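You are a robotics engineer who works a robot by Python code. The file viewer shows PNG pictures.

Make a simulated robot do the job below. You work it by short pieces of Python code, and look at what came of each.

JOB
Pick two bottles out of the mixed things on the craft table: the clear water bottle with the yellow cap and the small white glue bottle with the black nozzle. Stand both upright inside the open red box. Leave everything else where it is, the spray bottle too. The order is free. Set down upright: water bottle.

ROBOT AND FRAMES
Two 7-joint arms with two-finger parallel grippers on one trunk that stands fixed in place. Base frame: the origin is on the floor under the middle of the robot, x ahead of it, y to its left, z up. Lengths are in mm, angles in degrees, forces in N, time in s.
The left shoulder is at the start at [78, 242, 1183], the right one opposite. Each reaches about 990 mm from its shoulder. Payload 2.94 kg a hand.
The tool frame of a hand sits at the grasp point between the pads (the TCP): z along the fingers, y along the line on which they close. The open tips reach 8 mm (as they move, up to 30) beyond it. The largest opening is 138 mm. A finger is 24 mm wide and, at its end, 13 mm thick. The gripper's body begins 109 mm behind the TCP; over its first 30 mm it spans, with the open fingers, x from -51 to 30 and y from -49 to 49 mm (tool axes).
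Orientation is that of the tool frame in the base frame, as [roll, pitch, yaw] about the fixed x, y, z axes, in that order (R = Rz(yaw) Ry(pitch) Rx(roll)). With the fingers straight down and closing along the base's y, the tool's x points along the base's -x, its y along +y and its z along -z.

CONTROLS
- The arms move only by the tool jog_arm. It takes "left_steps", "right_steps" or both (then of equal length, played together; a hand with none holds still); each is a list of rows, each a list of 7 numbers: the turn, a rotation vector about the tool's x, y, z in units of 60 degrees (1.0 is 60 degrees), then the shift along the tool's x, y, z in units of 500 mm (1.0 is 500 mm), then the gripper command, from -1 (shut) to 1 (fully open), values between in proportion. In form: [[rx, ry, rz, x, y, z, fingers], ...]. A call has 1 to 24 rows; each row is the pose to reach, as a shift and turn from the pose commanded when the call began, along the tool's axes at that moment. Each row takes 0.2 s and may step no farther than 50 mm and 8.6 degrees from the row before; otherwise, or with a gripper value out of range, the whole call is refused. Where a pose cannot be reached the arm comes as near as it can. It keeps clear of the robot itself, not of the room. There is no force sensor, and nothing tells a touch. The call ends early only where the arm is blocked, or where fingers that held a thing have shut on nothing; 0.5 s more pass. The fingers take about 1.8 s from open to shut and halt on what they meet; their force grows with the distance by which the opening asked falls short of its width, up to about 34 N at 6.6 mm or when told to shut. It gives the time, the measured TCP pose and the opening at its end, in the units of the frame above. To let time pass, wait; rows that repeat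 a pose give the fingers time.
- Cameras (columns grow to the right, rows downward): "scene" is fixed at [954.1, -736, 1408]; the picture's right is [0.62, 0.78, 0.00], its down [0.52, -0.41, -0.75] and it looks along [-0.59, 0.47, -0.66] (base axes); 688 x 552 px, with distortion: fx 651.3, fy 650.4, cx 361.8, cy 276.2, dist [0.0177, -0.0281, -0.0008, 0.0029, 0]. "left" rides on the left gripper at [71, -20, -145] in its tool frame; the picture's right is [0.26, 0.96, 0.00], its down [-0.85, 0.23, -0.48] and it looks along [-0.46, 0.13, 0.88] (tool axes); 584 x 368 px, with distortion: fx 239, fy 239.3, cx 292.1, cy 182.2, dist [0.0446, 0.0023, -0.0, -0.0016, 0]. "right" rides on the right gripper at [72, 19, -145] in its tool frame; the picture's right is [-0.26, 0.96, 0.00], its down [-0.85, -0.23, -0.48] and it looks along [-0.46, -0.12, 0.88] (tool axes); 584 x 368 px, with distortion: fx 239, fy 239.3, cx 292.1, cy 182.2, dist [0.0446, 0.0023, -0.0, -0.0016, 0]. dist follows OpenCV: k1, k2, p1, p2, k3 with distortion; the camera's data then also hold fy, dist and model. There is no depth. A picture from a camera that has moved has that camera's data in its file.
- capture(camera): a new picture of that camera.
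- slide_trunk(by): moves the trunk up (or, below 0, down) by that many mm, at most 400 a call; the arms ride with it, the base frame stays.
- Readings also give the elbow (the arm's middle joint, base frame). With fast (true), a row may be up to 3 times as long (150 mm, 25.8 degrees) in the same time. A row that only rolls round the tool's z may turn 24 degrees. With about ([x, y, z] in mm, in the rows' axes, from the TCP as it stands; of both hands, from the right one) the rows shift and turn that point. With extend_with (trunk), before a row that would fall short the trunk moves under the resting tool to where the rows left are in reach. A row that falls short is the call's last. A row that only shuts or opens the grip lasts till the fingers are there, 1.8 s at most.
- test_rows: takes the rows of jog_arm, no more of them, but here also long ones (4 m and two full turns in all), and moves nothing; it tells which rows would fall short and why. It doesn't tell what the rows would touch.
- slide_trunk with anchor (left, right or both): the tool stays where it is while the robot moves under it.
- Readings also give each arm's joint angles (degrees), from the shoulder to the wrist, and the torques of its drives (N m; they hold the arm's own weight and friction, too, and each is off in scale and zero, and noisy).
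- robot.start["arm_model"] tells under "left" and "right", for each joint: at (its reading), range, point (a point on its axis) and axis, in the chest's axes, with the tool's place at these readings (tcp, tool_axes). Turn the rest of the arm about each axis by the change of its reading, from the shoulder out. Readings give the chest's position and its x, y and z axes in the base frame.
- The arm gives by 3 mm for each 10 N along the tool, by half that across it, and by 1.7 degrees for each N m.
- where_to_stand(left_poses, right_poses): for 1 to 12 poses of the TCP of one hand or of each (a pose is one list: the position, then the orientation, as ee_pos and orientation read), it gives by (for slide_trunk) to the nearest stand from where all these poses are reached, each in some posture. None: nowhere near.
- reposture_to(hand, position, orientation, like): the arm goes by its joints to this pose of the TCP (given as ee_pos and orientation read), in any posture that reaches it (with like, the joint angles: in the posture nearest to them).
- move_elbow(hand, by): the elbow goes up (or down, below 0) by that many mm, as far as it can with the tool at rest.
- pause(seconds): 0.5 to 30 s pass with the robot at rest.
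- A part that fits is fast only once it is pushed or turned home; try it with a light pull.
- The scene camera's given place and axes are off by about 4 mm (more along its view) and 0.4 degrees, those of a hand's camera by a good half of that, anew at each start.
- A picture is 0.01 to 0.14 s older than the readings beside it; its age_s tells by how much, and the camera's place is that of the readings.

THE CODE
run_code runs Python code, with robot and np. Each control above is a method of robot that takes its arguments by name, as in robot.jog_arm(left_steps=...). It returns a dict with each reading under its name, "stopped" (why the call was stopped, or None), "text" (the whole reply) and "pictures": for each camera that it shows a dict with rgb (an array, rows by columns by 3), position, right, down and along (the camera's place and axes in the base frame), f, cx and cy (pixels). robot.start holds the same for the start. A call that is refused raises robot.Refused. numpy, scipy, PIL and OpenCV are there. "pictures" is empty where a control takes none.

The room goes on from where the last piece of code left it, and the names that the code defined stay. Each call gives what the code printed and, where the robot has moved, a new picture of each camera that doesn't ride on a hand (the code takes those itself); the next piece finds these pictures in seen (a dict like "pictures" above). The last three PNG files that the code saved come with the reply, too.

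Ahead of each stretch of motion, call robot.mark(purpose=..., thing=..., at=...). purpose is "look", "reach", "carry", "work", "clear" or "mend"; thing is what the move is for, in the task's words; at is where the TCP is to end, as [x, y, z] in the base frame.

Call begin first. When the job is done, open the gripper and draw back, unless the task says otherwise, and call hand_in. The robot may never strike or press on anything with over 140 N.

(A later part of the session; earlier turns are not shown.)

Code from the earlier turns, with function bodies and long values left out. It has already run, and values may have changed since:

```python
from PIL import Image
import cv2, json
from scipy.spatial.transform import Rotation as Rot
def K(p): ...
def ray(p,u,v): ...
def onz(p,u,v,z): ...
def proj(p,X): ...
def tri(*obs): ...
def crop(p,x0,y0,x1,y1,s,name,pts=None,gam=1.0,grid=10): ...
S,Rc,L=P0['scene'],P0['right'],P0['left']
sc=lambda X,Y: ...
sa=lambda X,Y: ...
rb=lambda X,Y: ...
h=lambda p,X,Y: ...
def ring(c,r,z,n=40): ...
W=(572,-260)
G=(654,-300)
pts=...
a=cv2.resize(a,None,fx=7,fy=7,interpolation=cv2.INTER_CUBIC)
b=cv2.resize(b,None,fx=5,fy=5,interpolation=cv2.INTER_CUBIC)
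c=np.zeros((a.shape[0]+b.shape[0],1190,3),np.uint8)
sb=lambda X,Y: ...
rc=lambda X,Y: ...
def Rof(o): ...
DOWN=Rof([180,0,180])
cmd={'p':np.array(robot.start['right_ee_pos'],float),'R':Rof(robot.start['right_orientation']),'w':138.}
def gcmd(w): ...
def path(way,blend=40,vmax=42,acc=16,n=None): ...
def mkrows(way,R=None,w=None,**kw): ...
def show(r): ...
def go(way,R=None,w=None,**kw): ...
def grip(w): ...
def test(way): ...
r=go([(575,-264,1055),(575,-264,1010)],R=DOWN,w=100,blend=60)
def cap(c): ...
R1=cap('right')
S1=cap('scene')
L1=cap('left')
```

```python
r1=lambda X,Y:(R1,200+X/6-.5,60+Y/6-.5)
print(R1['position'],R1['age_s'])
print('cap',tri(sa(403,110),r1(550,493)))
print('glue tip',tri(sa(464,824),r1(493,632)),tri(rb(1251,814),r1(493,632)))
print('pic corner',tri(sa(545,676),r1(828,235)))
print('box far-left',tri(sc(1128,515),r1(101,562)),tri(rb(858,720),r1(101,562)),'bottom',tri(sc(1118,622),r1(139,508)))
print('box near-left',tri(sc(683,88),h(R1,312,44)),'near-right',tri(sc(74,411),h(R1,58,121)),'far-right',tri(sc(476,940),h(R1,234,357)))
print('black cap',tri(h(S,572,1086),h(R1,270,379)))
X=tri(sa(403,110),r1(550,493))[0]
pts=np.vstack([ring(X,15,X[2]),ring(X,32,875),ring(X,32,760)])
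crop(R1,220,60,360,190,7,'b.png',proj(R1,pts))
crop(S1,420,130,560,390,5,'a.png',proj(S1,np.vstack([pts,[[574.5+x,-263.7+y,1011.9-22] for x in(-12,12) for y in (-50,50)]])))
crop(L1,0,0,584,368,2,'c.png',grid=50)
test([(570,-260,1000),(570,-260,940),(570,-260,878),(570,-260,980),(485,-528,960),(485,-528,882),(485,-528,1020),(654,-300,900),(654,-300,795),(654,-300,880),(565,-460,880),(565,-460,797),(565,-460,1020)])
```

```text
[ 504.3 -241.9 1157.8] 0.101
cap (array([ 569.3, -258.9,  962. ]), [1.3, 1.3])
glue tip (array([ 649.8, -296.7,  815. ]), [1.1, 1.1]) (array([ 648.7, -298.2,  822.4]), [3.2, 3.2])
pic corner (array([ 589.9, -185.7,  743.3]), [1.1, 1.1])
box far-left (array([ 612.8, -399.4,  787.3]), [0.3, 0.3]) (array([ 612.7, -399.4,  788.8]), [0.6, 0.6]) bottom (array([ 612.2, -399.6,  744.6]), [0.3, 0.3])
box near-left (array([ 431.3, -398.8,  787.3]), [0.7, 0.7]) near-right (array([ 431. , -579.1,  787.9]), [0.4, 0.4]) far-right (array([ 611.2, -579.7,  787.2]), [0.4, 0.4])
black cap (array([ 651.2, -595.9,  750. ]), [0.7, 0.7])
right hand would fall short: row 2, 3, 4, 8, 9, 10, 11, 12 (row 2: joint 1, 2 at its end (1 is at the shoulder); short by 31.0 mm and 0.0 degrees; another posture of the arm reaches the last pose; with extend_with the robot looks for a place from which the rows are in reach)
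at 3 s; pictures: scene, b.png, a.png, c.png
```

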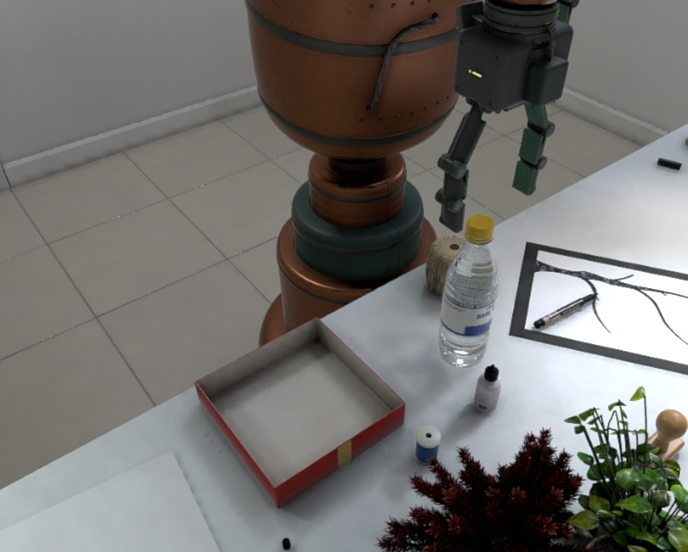

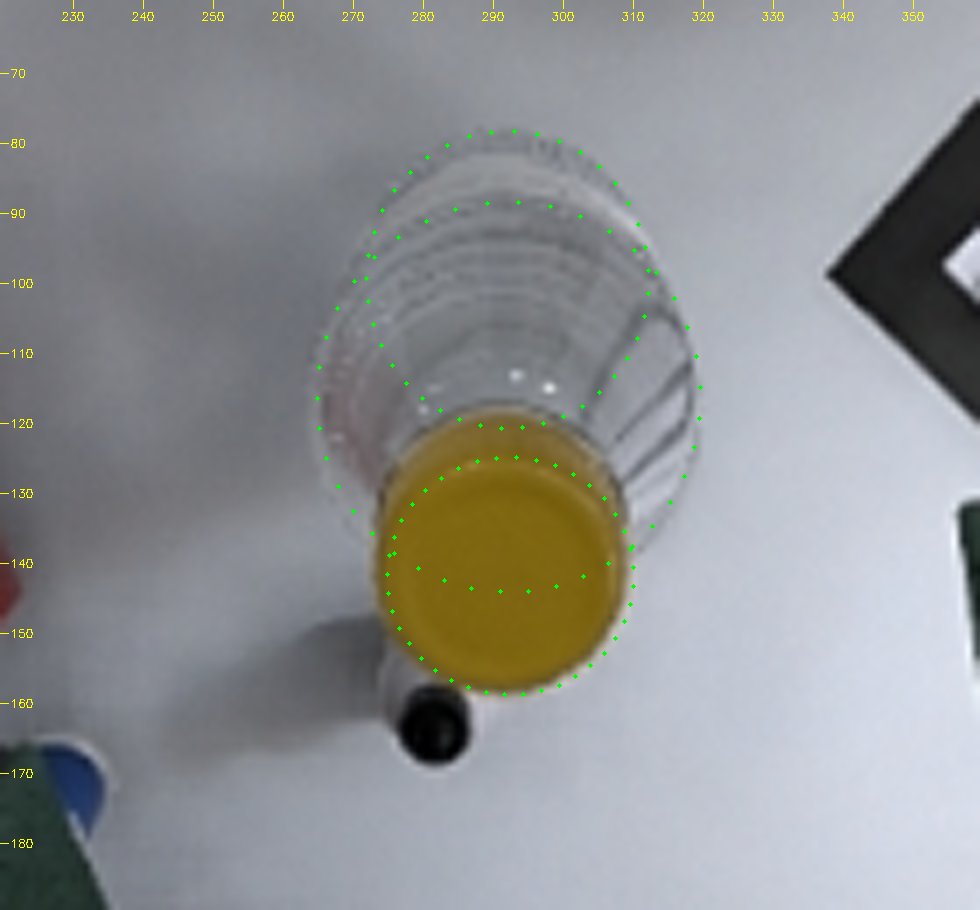

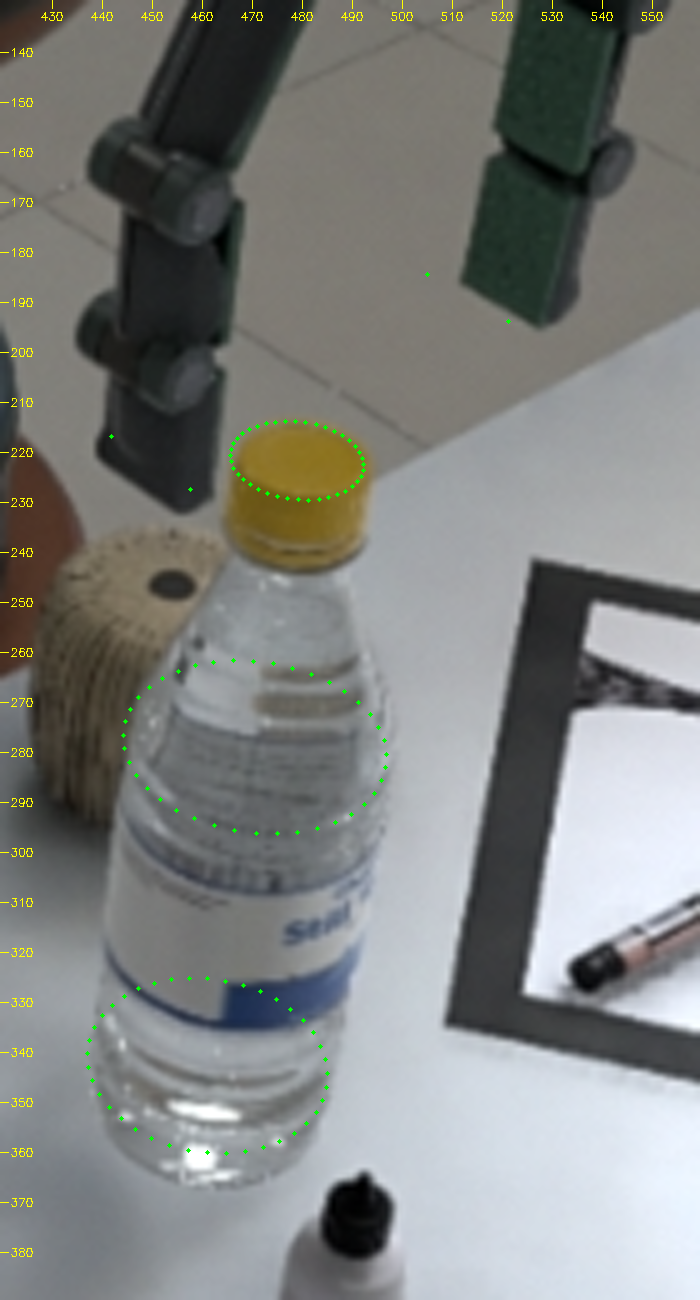

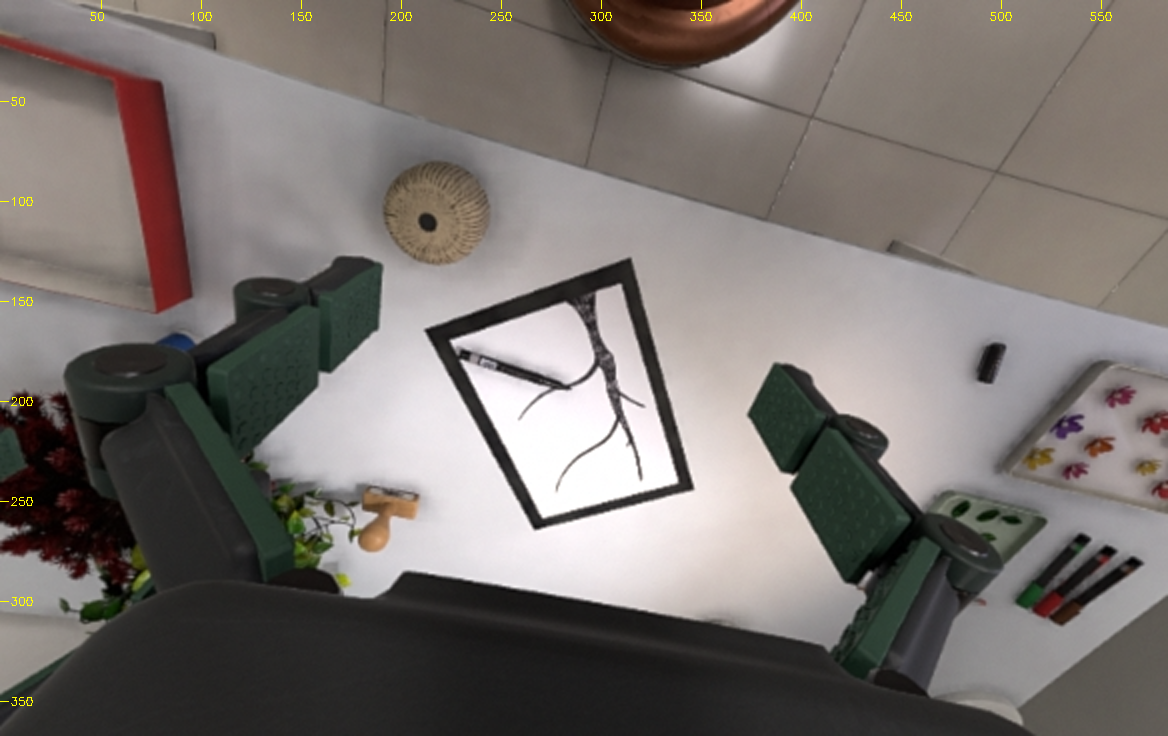

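```python
from scipy.optimize import minimize
AM=robot.start['arm_model']['right']
rd=robot.capture(camera='scene'); print({k:v for k,v in r.items() if 'chest' in k or 'trunk' in k})
def fk(q,cp,ca):
    Rm=np.eye(3);t=np.zeros(3)
    for i in range(7):
        a=np.array(AM['axis'][i]);a/=np.linalg.norm(a);p=np.array(AM['point'][i])
        Ri=Rot.from_rotvec(a*np.radians(q[i]-AM['at'][i])).as_matrix()
        t=t+Rm@(p-Ri@p);Rm=Rm@Ri
    C=np.array(ca).T
    return np.array(cp)+C@(Rm@np.array(AM['tcp'])+t),Rot.from_matrix(C@Rm@np.array(AM['tool_axes']).T)
q0=np.array(r['right_joint angles']);cp=np.array(r['chest position']);ca=r['chest axes']
pp,RR=fk(q0,cp,ca);print(pp,RR.as_euler('xyz',degrees=True))
def lean(t,yaw=0): return Rot.from_euler('z',yaw,degrees=True)*Rot.from_euler('y',-t,degrees=True)*DOWN
print(lean(20).apply([0,0,1]))
rg=np.array(AM['range'])
def margin(p,R,dz=0):
    def eq(x):
        a,b=fk(x[:7],cp+[0,0,dz],ca);return np.r_[(a-p)/10,(b*R.inv()).as_rotvec(degrees=True)]
    s=minimize(lambda x:-x[7],np.r_[q0,0],constraints=[{'type':'eq','fun':eq},{'type':'ineq','fun':lambda x:np.r_[x[:7]-rg[:,0]-x[7],rg[:,1]-x[:7]-x[7],x[1]-112]}],method='SLSQP',options={'maxiter':200})
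    return s.x.round(0)
for t,y in [(0,0),(15,0),(20,0),(20,20),(25,20),(20,30)]:
    print(t,y,'water',margin(np.array([569,-259,872]),lean(t,y)),'glue',margin(np.array([646,-298,790]),lean(t,y))[7],margin(np.array([646,-298,790]),lean(t,y),-130)[7],
      'wplace',margin(np.array([557,-527,874]),lean(t,y))[7],'gplace',margin(np.array([482,-455,792]),lean(t,y),-130)[7])
def test2(way):
    rows=[[*map(float,(cmd['R'].inv()*R).as_rotvec(degrees=True)/60),*map(float,cmd['R'].inv().apply(np.array(p)-cmd['p'])/500),gcmd(cmd['w'])] for p,R in way]
    print(robot.test_rows(right_steps=rows)['text'])
for t,y in [(20,0),(20,20),(25,20)]:
    rows,_=mkrows([(569,-259,872)],R=lean(t,y)); print(t,y,len(rows),robot.test_rows(right_steps=rows)['text'])
```

```text
{'trunk travel left (down, up)': [-334.0, 400.0], 'chest position': [34.5, -0.9, 1163.5], 'chest axes': [[0.9953, 0.0, -0.0964], [0.0, 1.0, 0.0002], [0.0964, -0.0002, 0.9953]]}
[ 574.58322465 -262.99246669 1014.02703698] [ 1.79990828e+02  2.34094895e-03 -1.79934661e+02]
[ 3.42020143e-01  1.22464680e-16 -9.39692621e-01]
0 0 water [-71. 152.  66. 106. 105. -59.  56.  -5.] glue -16.0 -8.0 wplace 6.0 gplace 20.0
15 0 water [-66. 147.  56. 121.  79. -46.  77.  -0.] glue -10.0 -1.0 wplace 15.0 gplace -22.0
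20 0 water [-65. 146.  52. 124.  68. -44.  86.   1.] glue -9.0 1.0 wplace 18.0 gplace 10.0
20 20 water [-63. 144.  48. 123.  73. -35.  61.   3.] glue -8.0 2.0 wplace 17.0 gplace 14.0
25 20 water [-62. 143.  43. 126.  58. -30.  72.   4.] glue -7.0 4.0 wplace 20.0 gplace 11.0
20 30 water [-63. 144.  48. 122.  79. -32.  45.   3.] glue -8.0 2.0 wplace 16.0 gplace 17.0
20 0 6 every row is in reach
20 20 6 every row is in reach
25 20 6 every row is in reach
at 3 s; pictures: scene
```

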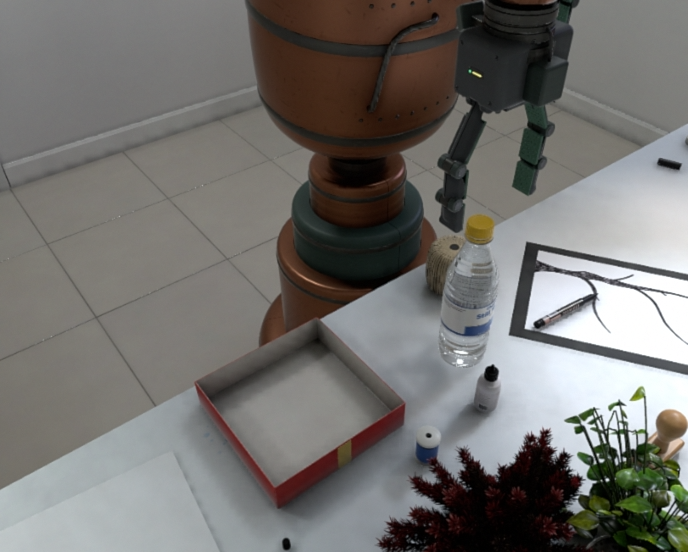

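```python
RW=lean(25,20)
test2([((569,-259,940),lean(12,10)),((569,-259,866),RW),((569,-259,935),RW),((563,-400,935),RW),((557,-527,935),RW),((557,-527,868),RW)])
robot.mark(purpose='reach',thing='clear water bottle with the yellow cap',at=[569,-260,866])
r=go([(569,-260,866)],R=RW,vmax=26,acc=12)
R2=cap('right'); S2=cap('scene')
crop(R2,0,0,584,368,2,'a.png',proj(R2,np.vstack([ring((569,-260),32,866),ring((569,-260),32,760)])),grid=50)
crop(S2,360,100,560,430,4,'b.png',grid=20)
```

```text
every row is in reach
stopped: None | t 5.6 | pos [569.3, -258.7, 865.4] [-180.0, 25.4, -159.8] open 100.2
  q [-62.8, 143.0, 42.9, 125.4, 55.6, -29.7, 73.6] tau [16.82, -1.78, 8.33, -1.91, -1.04, 0.33, 0.02] elbow [270.4, -498.6, 1321.8] left [428.0, -68.8, 1045.2]
at 6 s; pictures: scene, a.png, b.png
```

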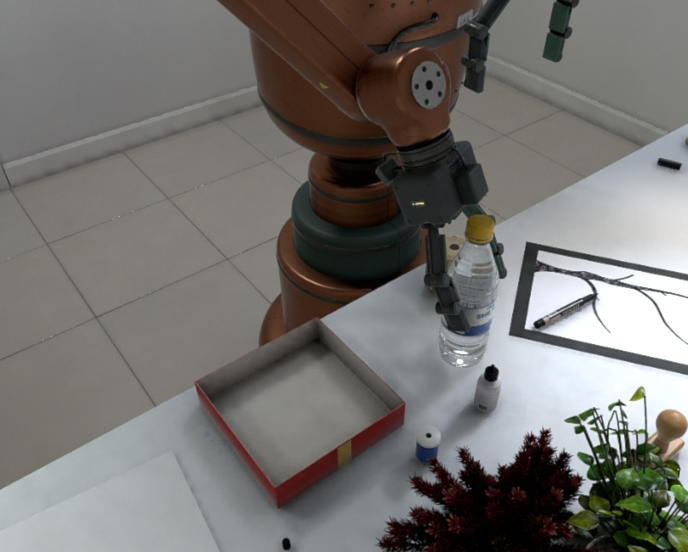

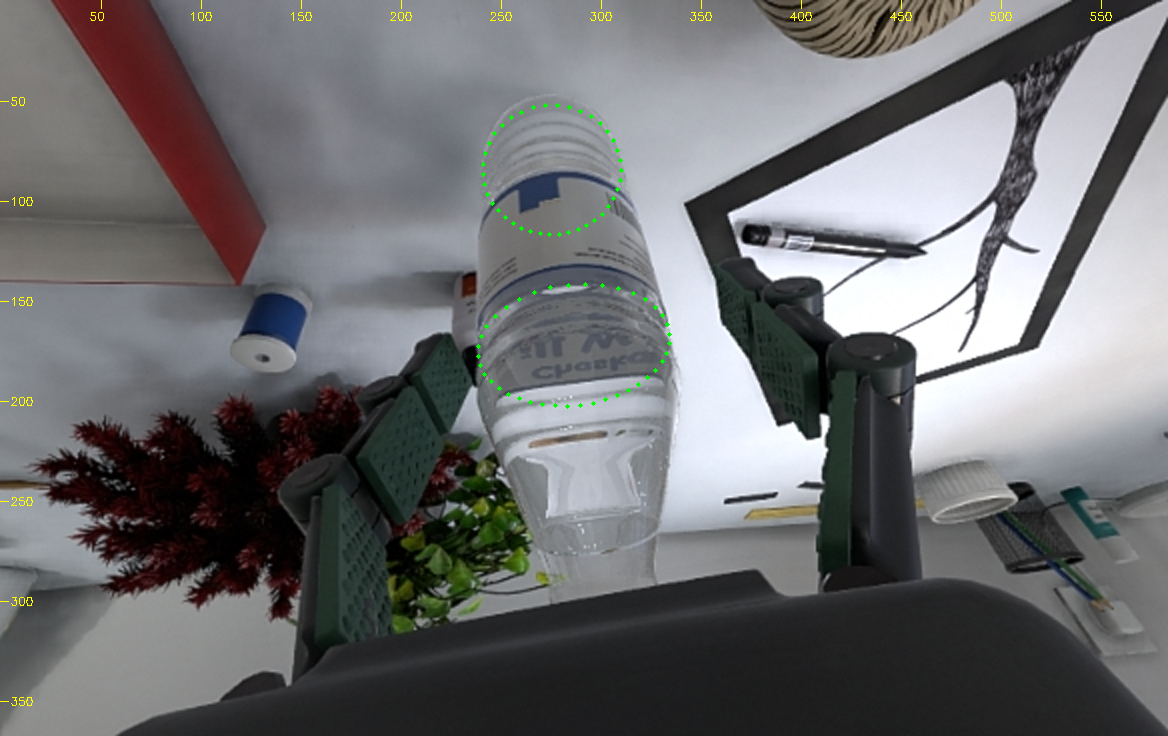

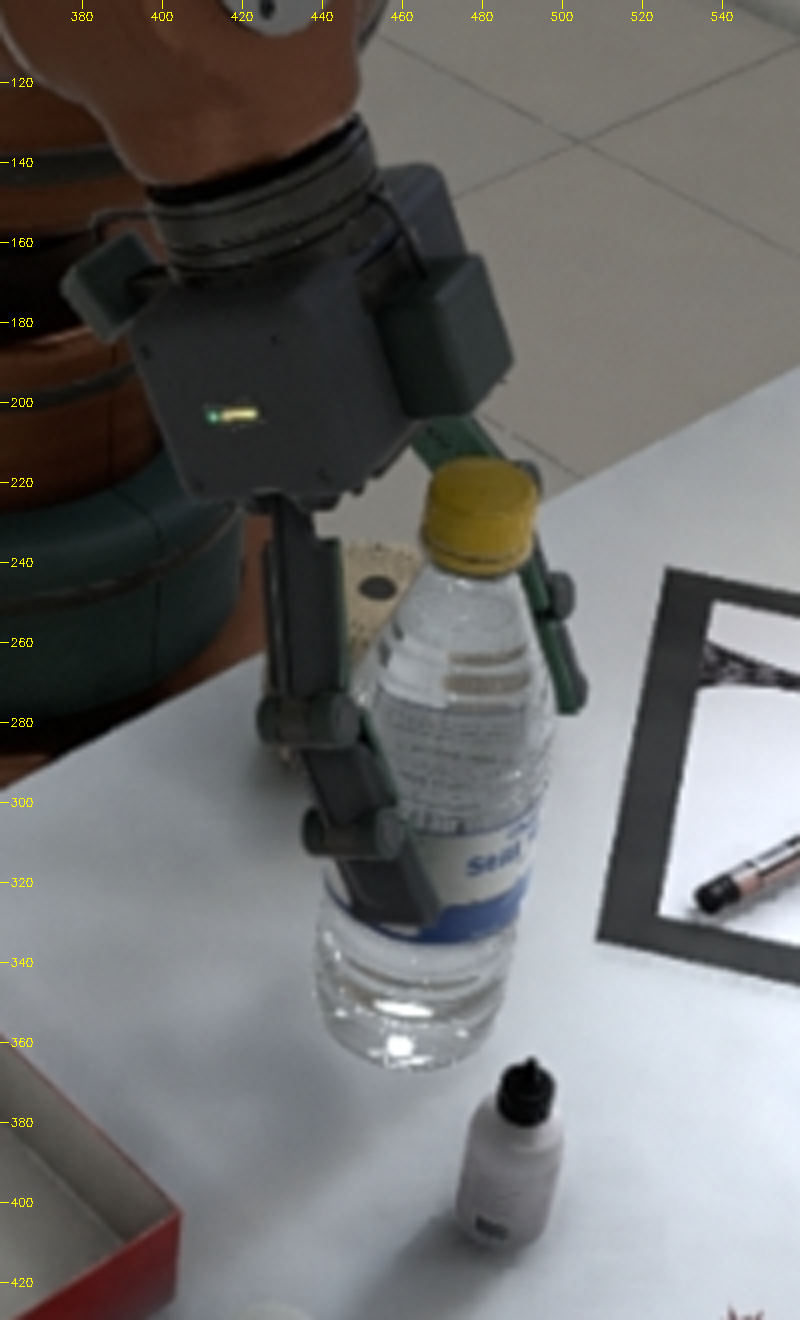

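```python
r=grip(45)
R3=cap('right'); S3=cap('scene')
crop(R3,0,0,584,368,2,'a.png',proj(R3,np.vstack([ring((569,-260),32,866),ring((569,-260),32,760)])),grid=50)
crop(S3,360,100,560,430,4,'b.png',grid=20)
print('box far-left top',tri(r1(101,562),h(R2,238,286),rb(858,720)),'bottom',tri(r1(139,508),h(R2,266,228),sc(1118,622)))
print('pic corner',tri(r1(828,235),h(R2,684,204)))
print('inner floor corner near-left',tri(sc(691,197),h(R1,318,62)),'far-right',tri(rb(303,776),h(R1,250,336)))
rows,_=mkrows([(569,-260,945),(557,-527,945),(557,-527,880)],R=lean(25,10),blend=[50,45]); print(len(rows),robot.test_rows(right_steps=rows)['text'])
print(path([(569,-260,945),(557,-527,945),(557,-527,880)],blend=[50,45])[0].round(0))
```

```text
stopped: None | t 7.2 | pos [570.4, -258.4, 864.7] [179.9, 25.2, -159.7] open 63.1
  q [-62.9, 143.1, 42.8, 125.2, 55.9, -29.6, 73.4] tau [18.76, -0.76, 9.16, -2.01, -1.08, 0.56, 0.03] elbow [271.6, -495.0, 1323.5] left [428.2, -68.9, 1045.1]
box far-left top (array([ 612.1, -399.7,  789.5]), [0.9, 0.9, 0.6]) bottom (array([ 612.5, -400. ,  745.8]), [1.0, 0.9, 0.5])
pic corner (array([ 588.2, -187.4,  748.2]), [0.3, 0.3])
inner floor corner near-left (array([ 439.7, -408.6,  761.1]), [5.2, 5.2]) far-right (array([ 604.2, -576.8,  762.6]), [0.5, 0.5])
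12 every row is in reach
[[ 569. -260.  875.]
 [ 569. -260.  899.]
 [ 568. -274.  934.]
 [ 567. -310.  945.]
 [ 565. -349.  945.]
 [ 563. -387.  945.]
 [ 562. -426.  945.]
 [ 560. -465.  945.]
 [ 558. -504.  941.]
 [ 557. -526.  913.]
 [ 557. -527.  889.]
 [ 557. -527.  880.]]
at 7 s; pictures: scene, a.png, b.png
```

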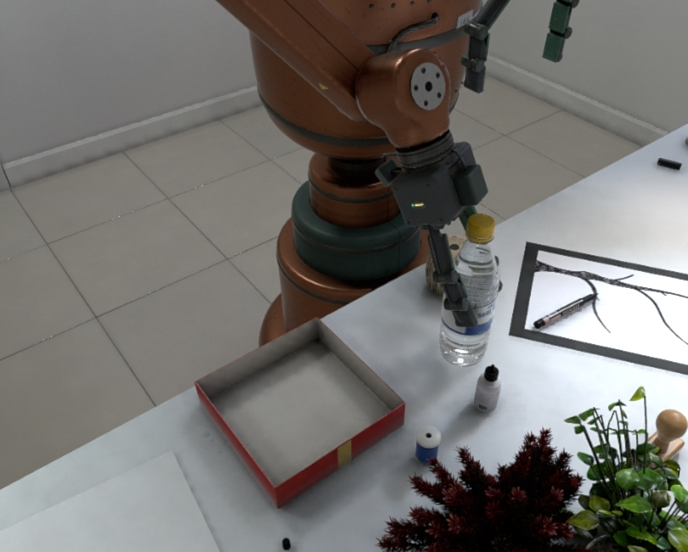

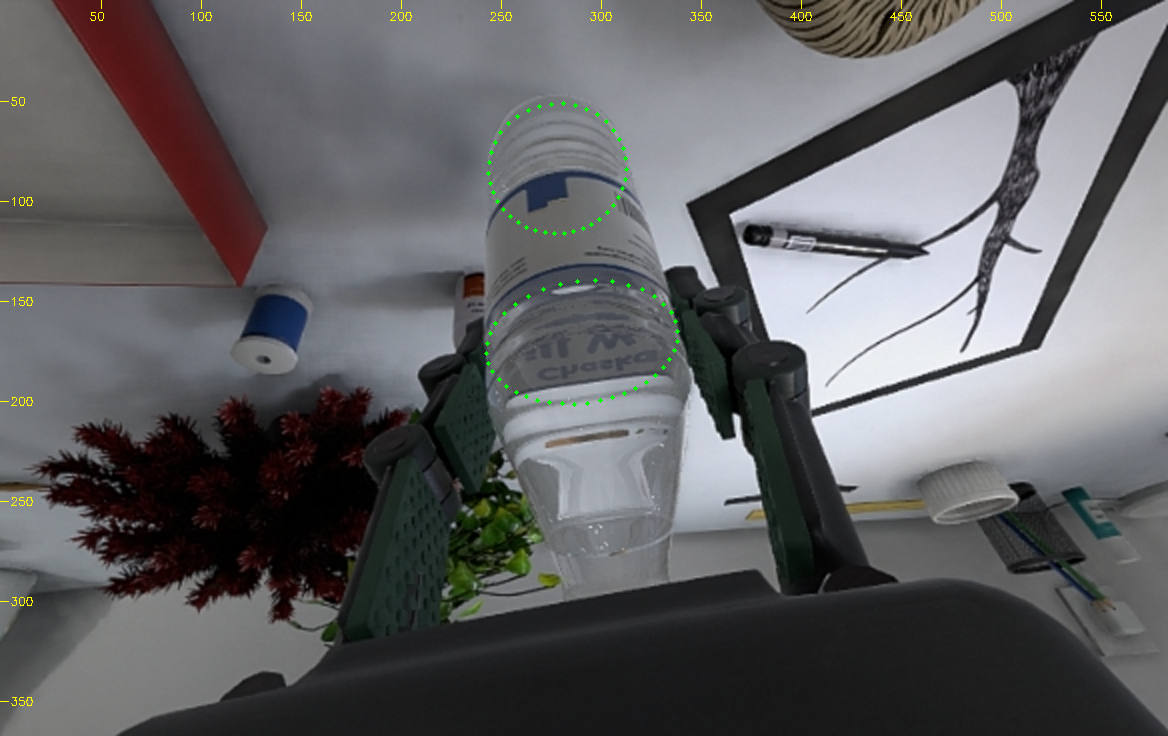

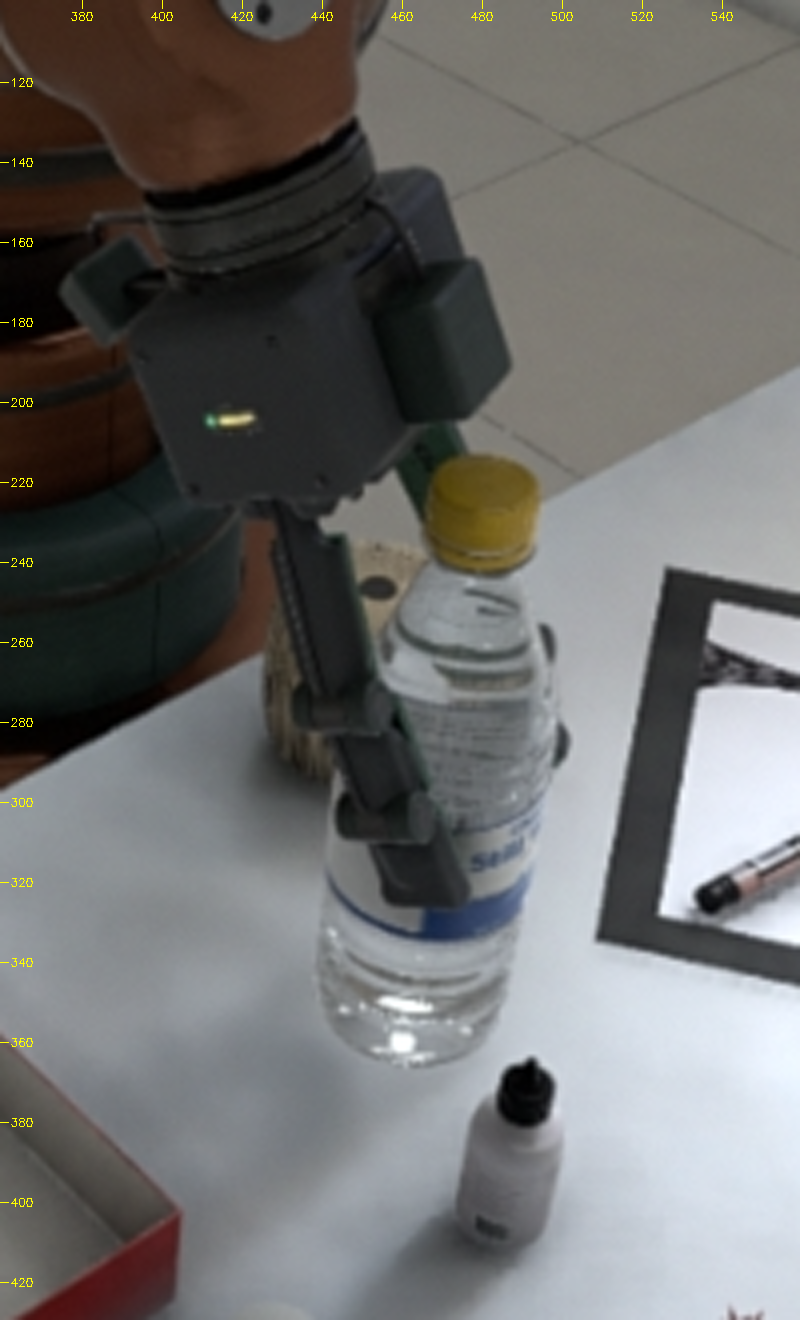

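```python
def rect(z,ins=2,n=12):
    c=np.array([[432+ins,-579.5+ins,z],[432+ins,-399.5-ins,z],[612+-ins,-399.5-ins,z],[612-ins,-579.5+ins,z]])
    return np.vstack([np.linspace(c[i],c[(i+1)%4],n) for i in range(4)])
def enh(p,lo,hi):
    q=dict(p); q['rgb']=np.clip((p['rgb'].astype(float)-lo)/(hi-lo)*255,0,255).astype(np.uint8); return q
pts=np.vstack([rect(749),rect(788.5)])
crop(enh(R1,10,170),20,10,235,190,6,'a.png',proj(R1,pts),grid=20)
crop(enh(S,10,160),180,300,420,520,5,'b.png',proj(S,pts),grid=20)
crop(enh(R2,10,170),0,0,150,160,6,'c.png',proj(R2,pts),grid=20)
```

```text
at 7 s; pictures: a.png, b.png, c.png
```

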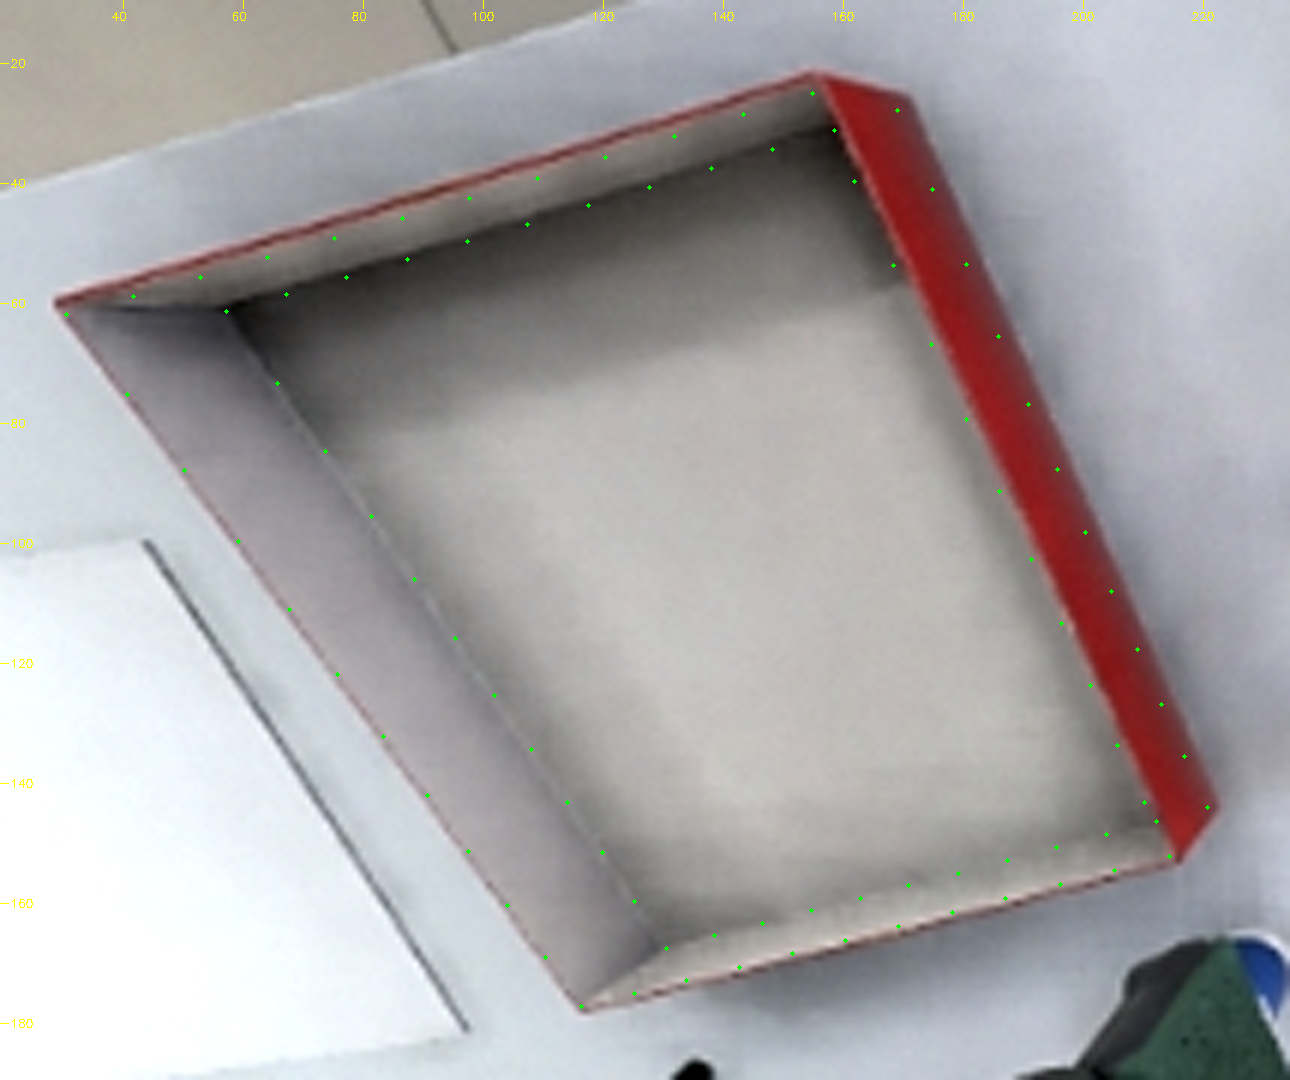

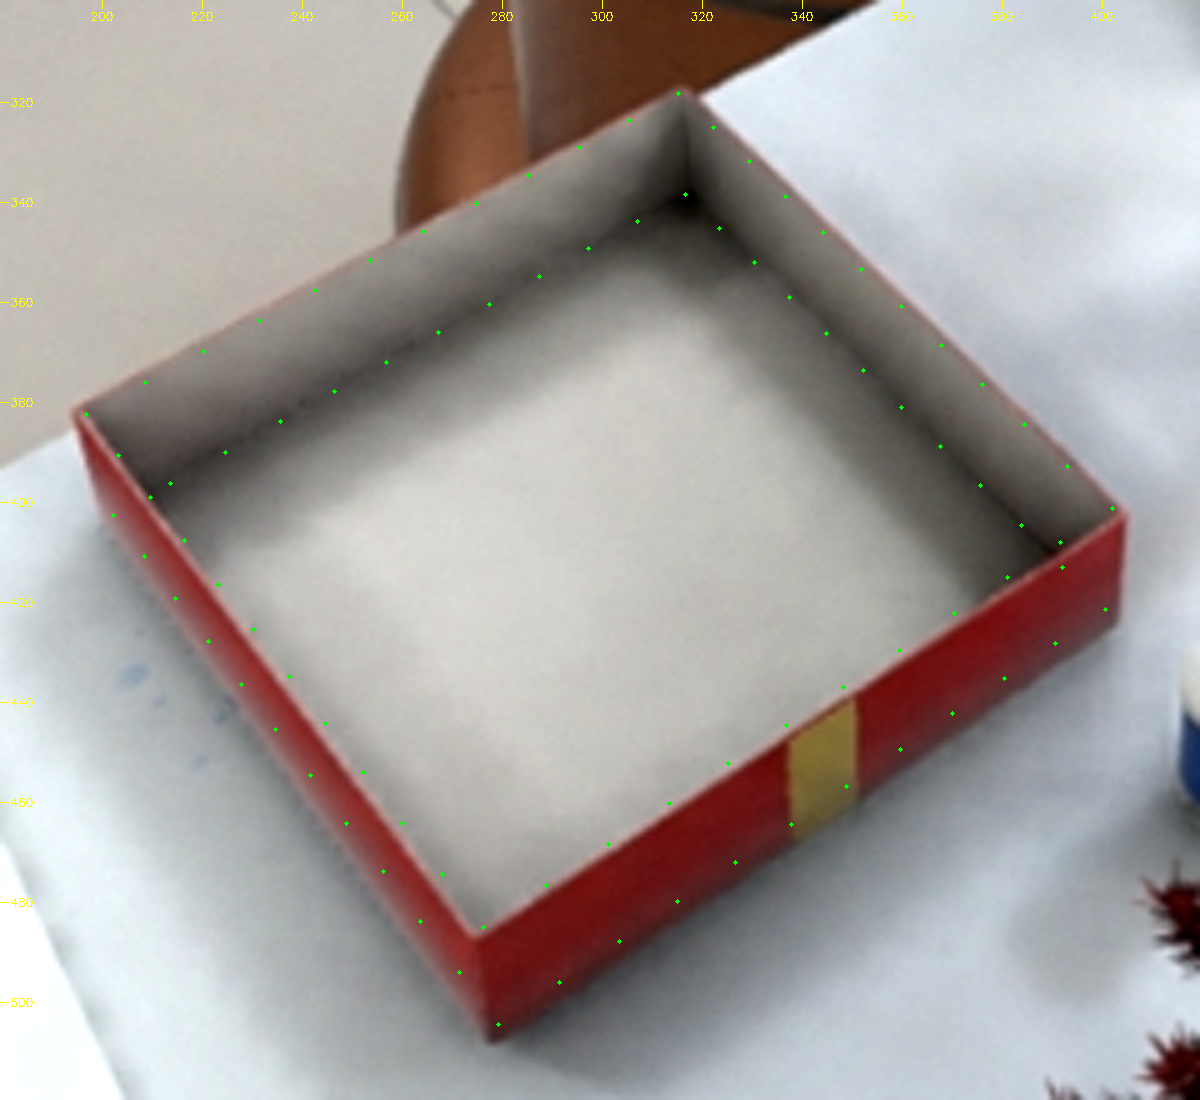

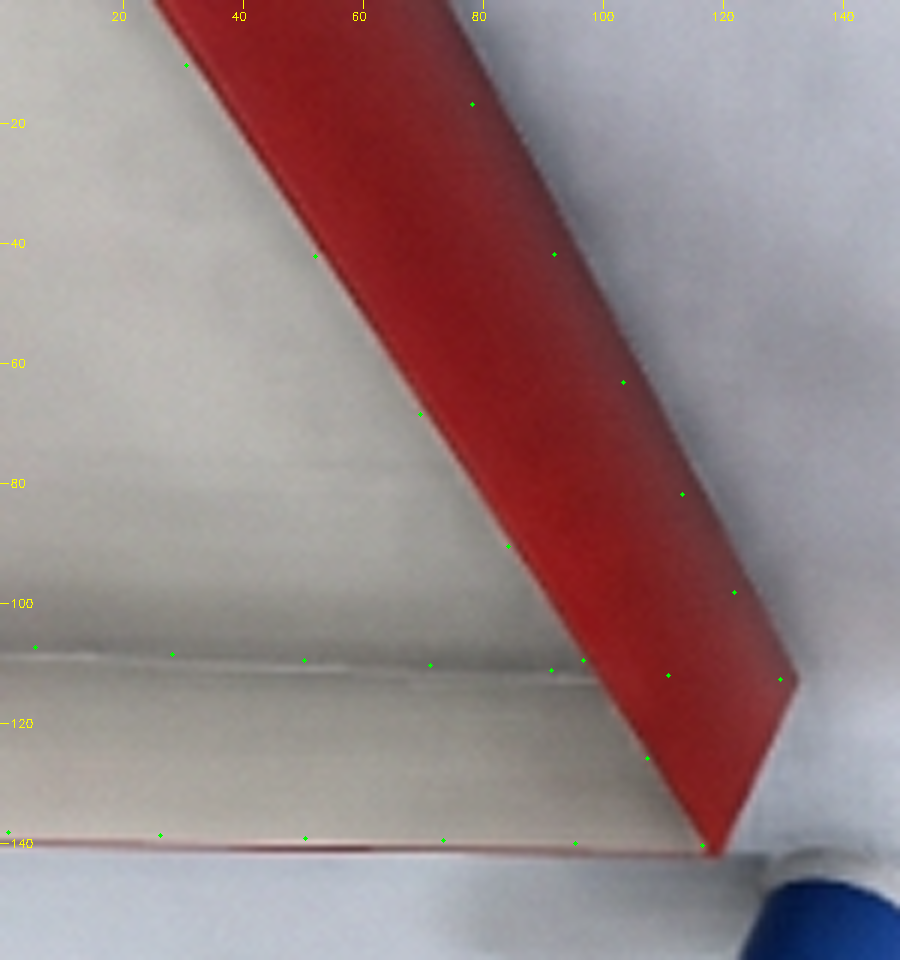

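```python
robot.mark(purpose='carry',thing='clear water bottle with the yellow cap',at=[557,-526,867])
RW2=lean(25,10)
r=go([(569,-260,945),(557,-526,945),(557,-526,915)],R=RW2,blend=[50,45],vmax=38,acc=14)
R4=cap('right'); S4=cap('scene')
c=np.array(r['right_ee_pos'])
pts=np.vstack([ring(c,32,c[2]),ring(c,32,c[2]-106),ring(c,15,c[2]+97)])
crop(R4,0,0,584,368,2,'a.png',proj(R4,pts),grid=50)
crop(S4,160,200,440,520,4,'b.png',proj(S4,pts),grid=20)
```

```text
stopped: None | t 10.4 | pos [556.1, -525.6, 914.8] [179.8, 25.1, -169.8] open 63.1
  q [-44.8, 117.0, 29.5, 113.2, 94.6, -36.2, 20.8] tau [15.37, 8.83, 12.81, -4.1, -1.63, 1.06, 0.01] elbow [128.5, -589.0, 1307.1] left [428.3, -69.1, 1044.6]
at 10 s; pictures: scene, a.png, b.png
```

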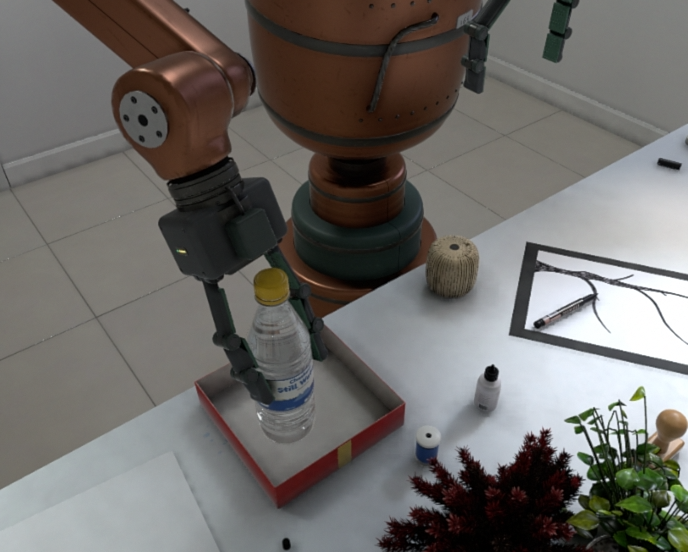

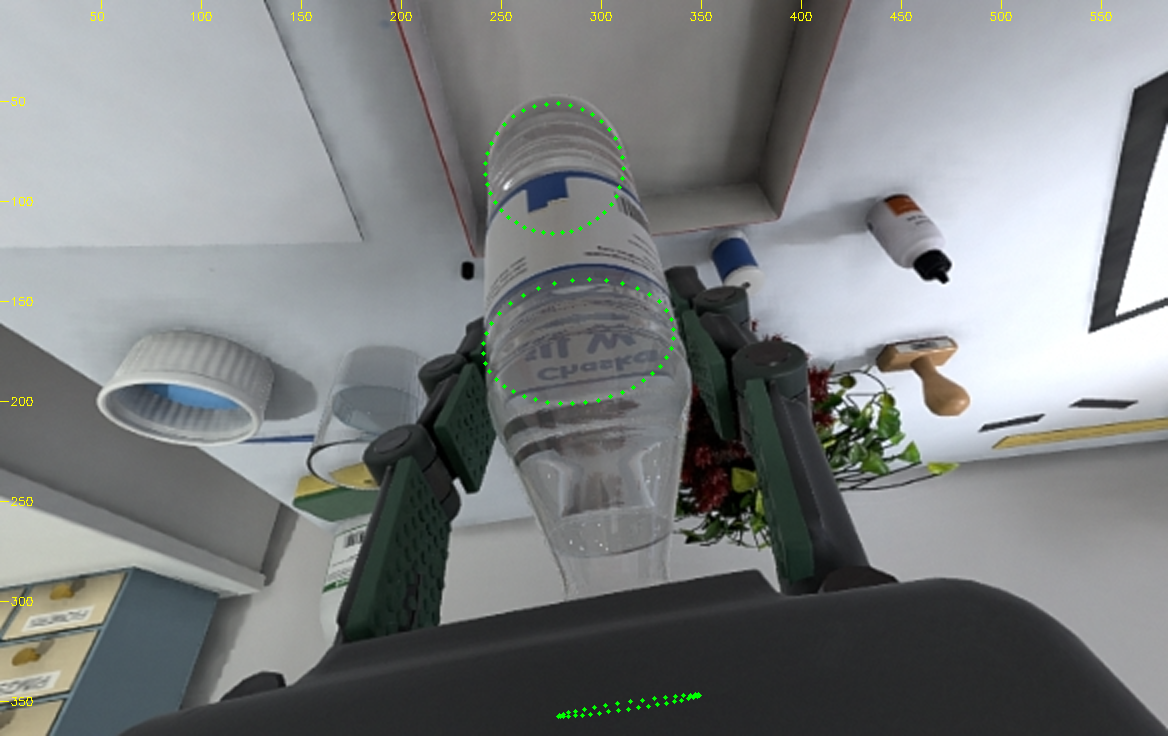

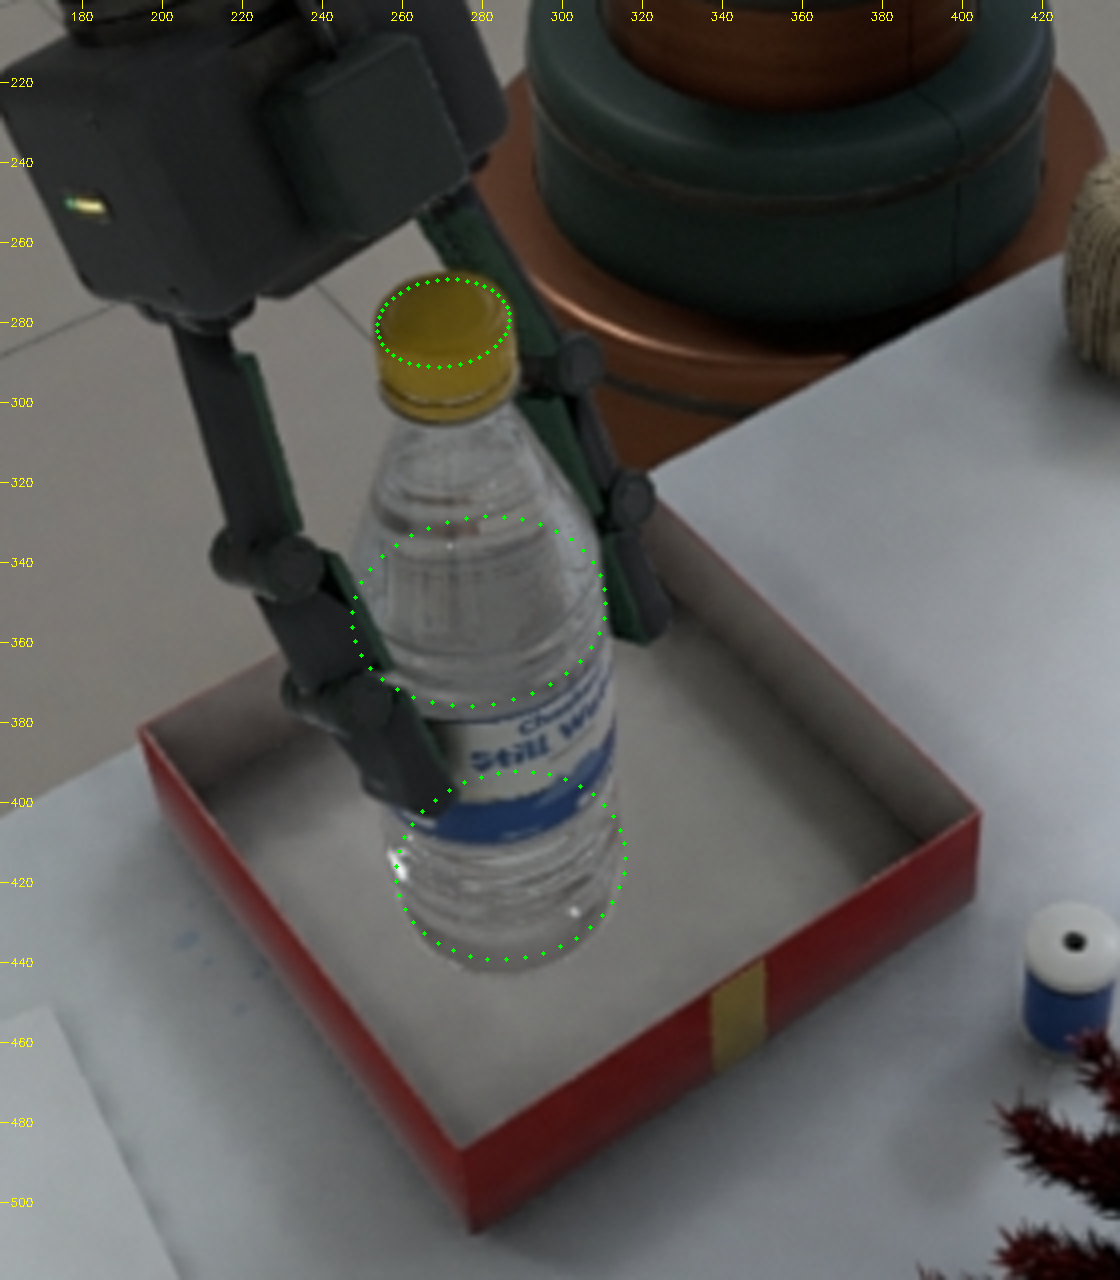

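```python
rows=[[0,0,0,*map(float,cmd['R'].inv().apply([0,0,z-915])/500),gcmd(45)] for z in (908,894,881,872,867.5,865.5)]
r=robot.jog_arm(right_steps=rows); cmd['p']=np.array([557,-526,865.5]); show(r)
R5=cap('right'); S5=cap('scene')
c=np.array(r['right_ee_pos'])
pts=np.vstack([ring(c,32,c[2]),ring(c,32,c[2]-106),ring(c,15,c[2]+97)])
crop(R5,0,0,584,368,2,'a.png',proj(R5,pts),grid=50)
crop(S5,160,200,440,520,4,'b.png',proj(S5,pts),grid=20)
crop(R4,420,85,490,155,10,'c.png')
```

```text
stopped: None | t 12.0 | pos [558.7, -524.0, 868.9] [179.9, 25.2, -169.8] open 63.1
  q [-48.7, 125.0, 21.7, 112.0, 92.0, -22.6, 25.7] tau [13.43, 7.52, 7.79, -3.08, -0.7, 0.52, -0.02] elbow [167.8, -564.6, 1320.2] left [427.9, -69.0, 1044.7]
at 12 s; pictures: scene, a.png, b.png, c.png
```

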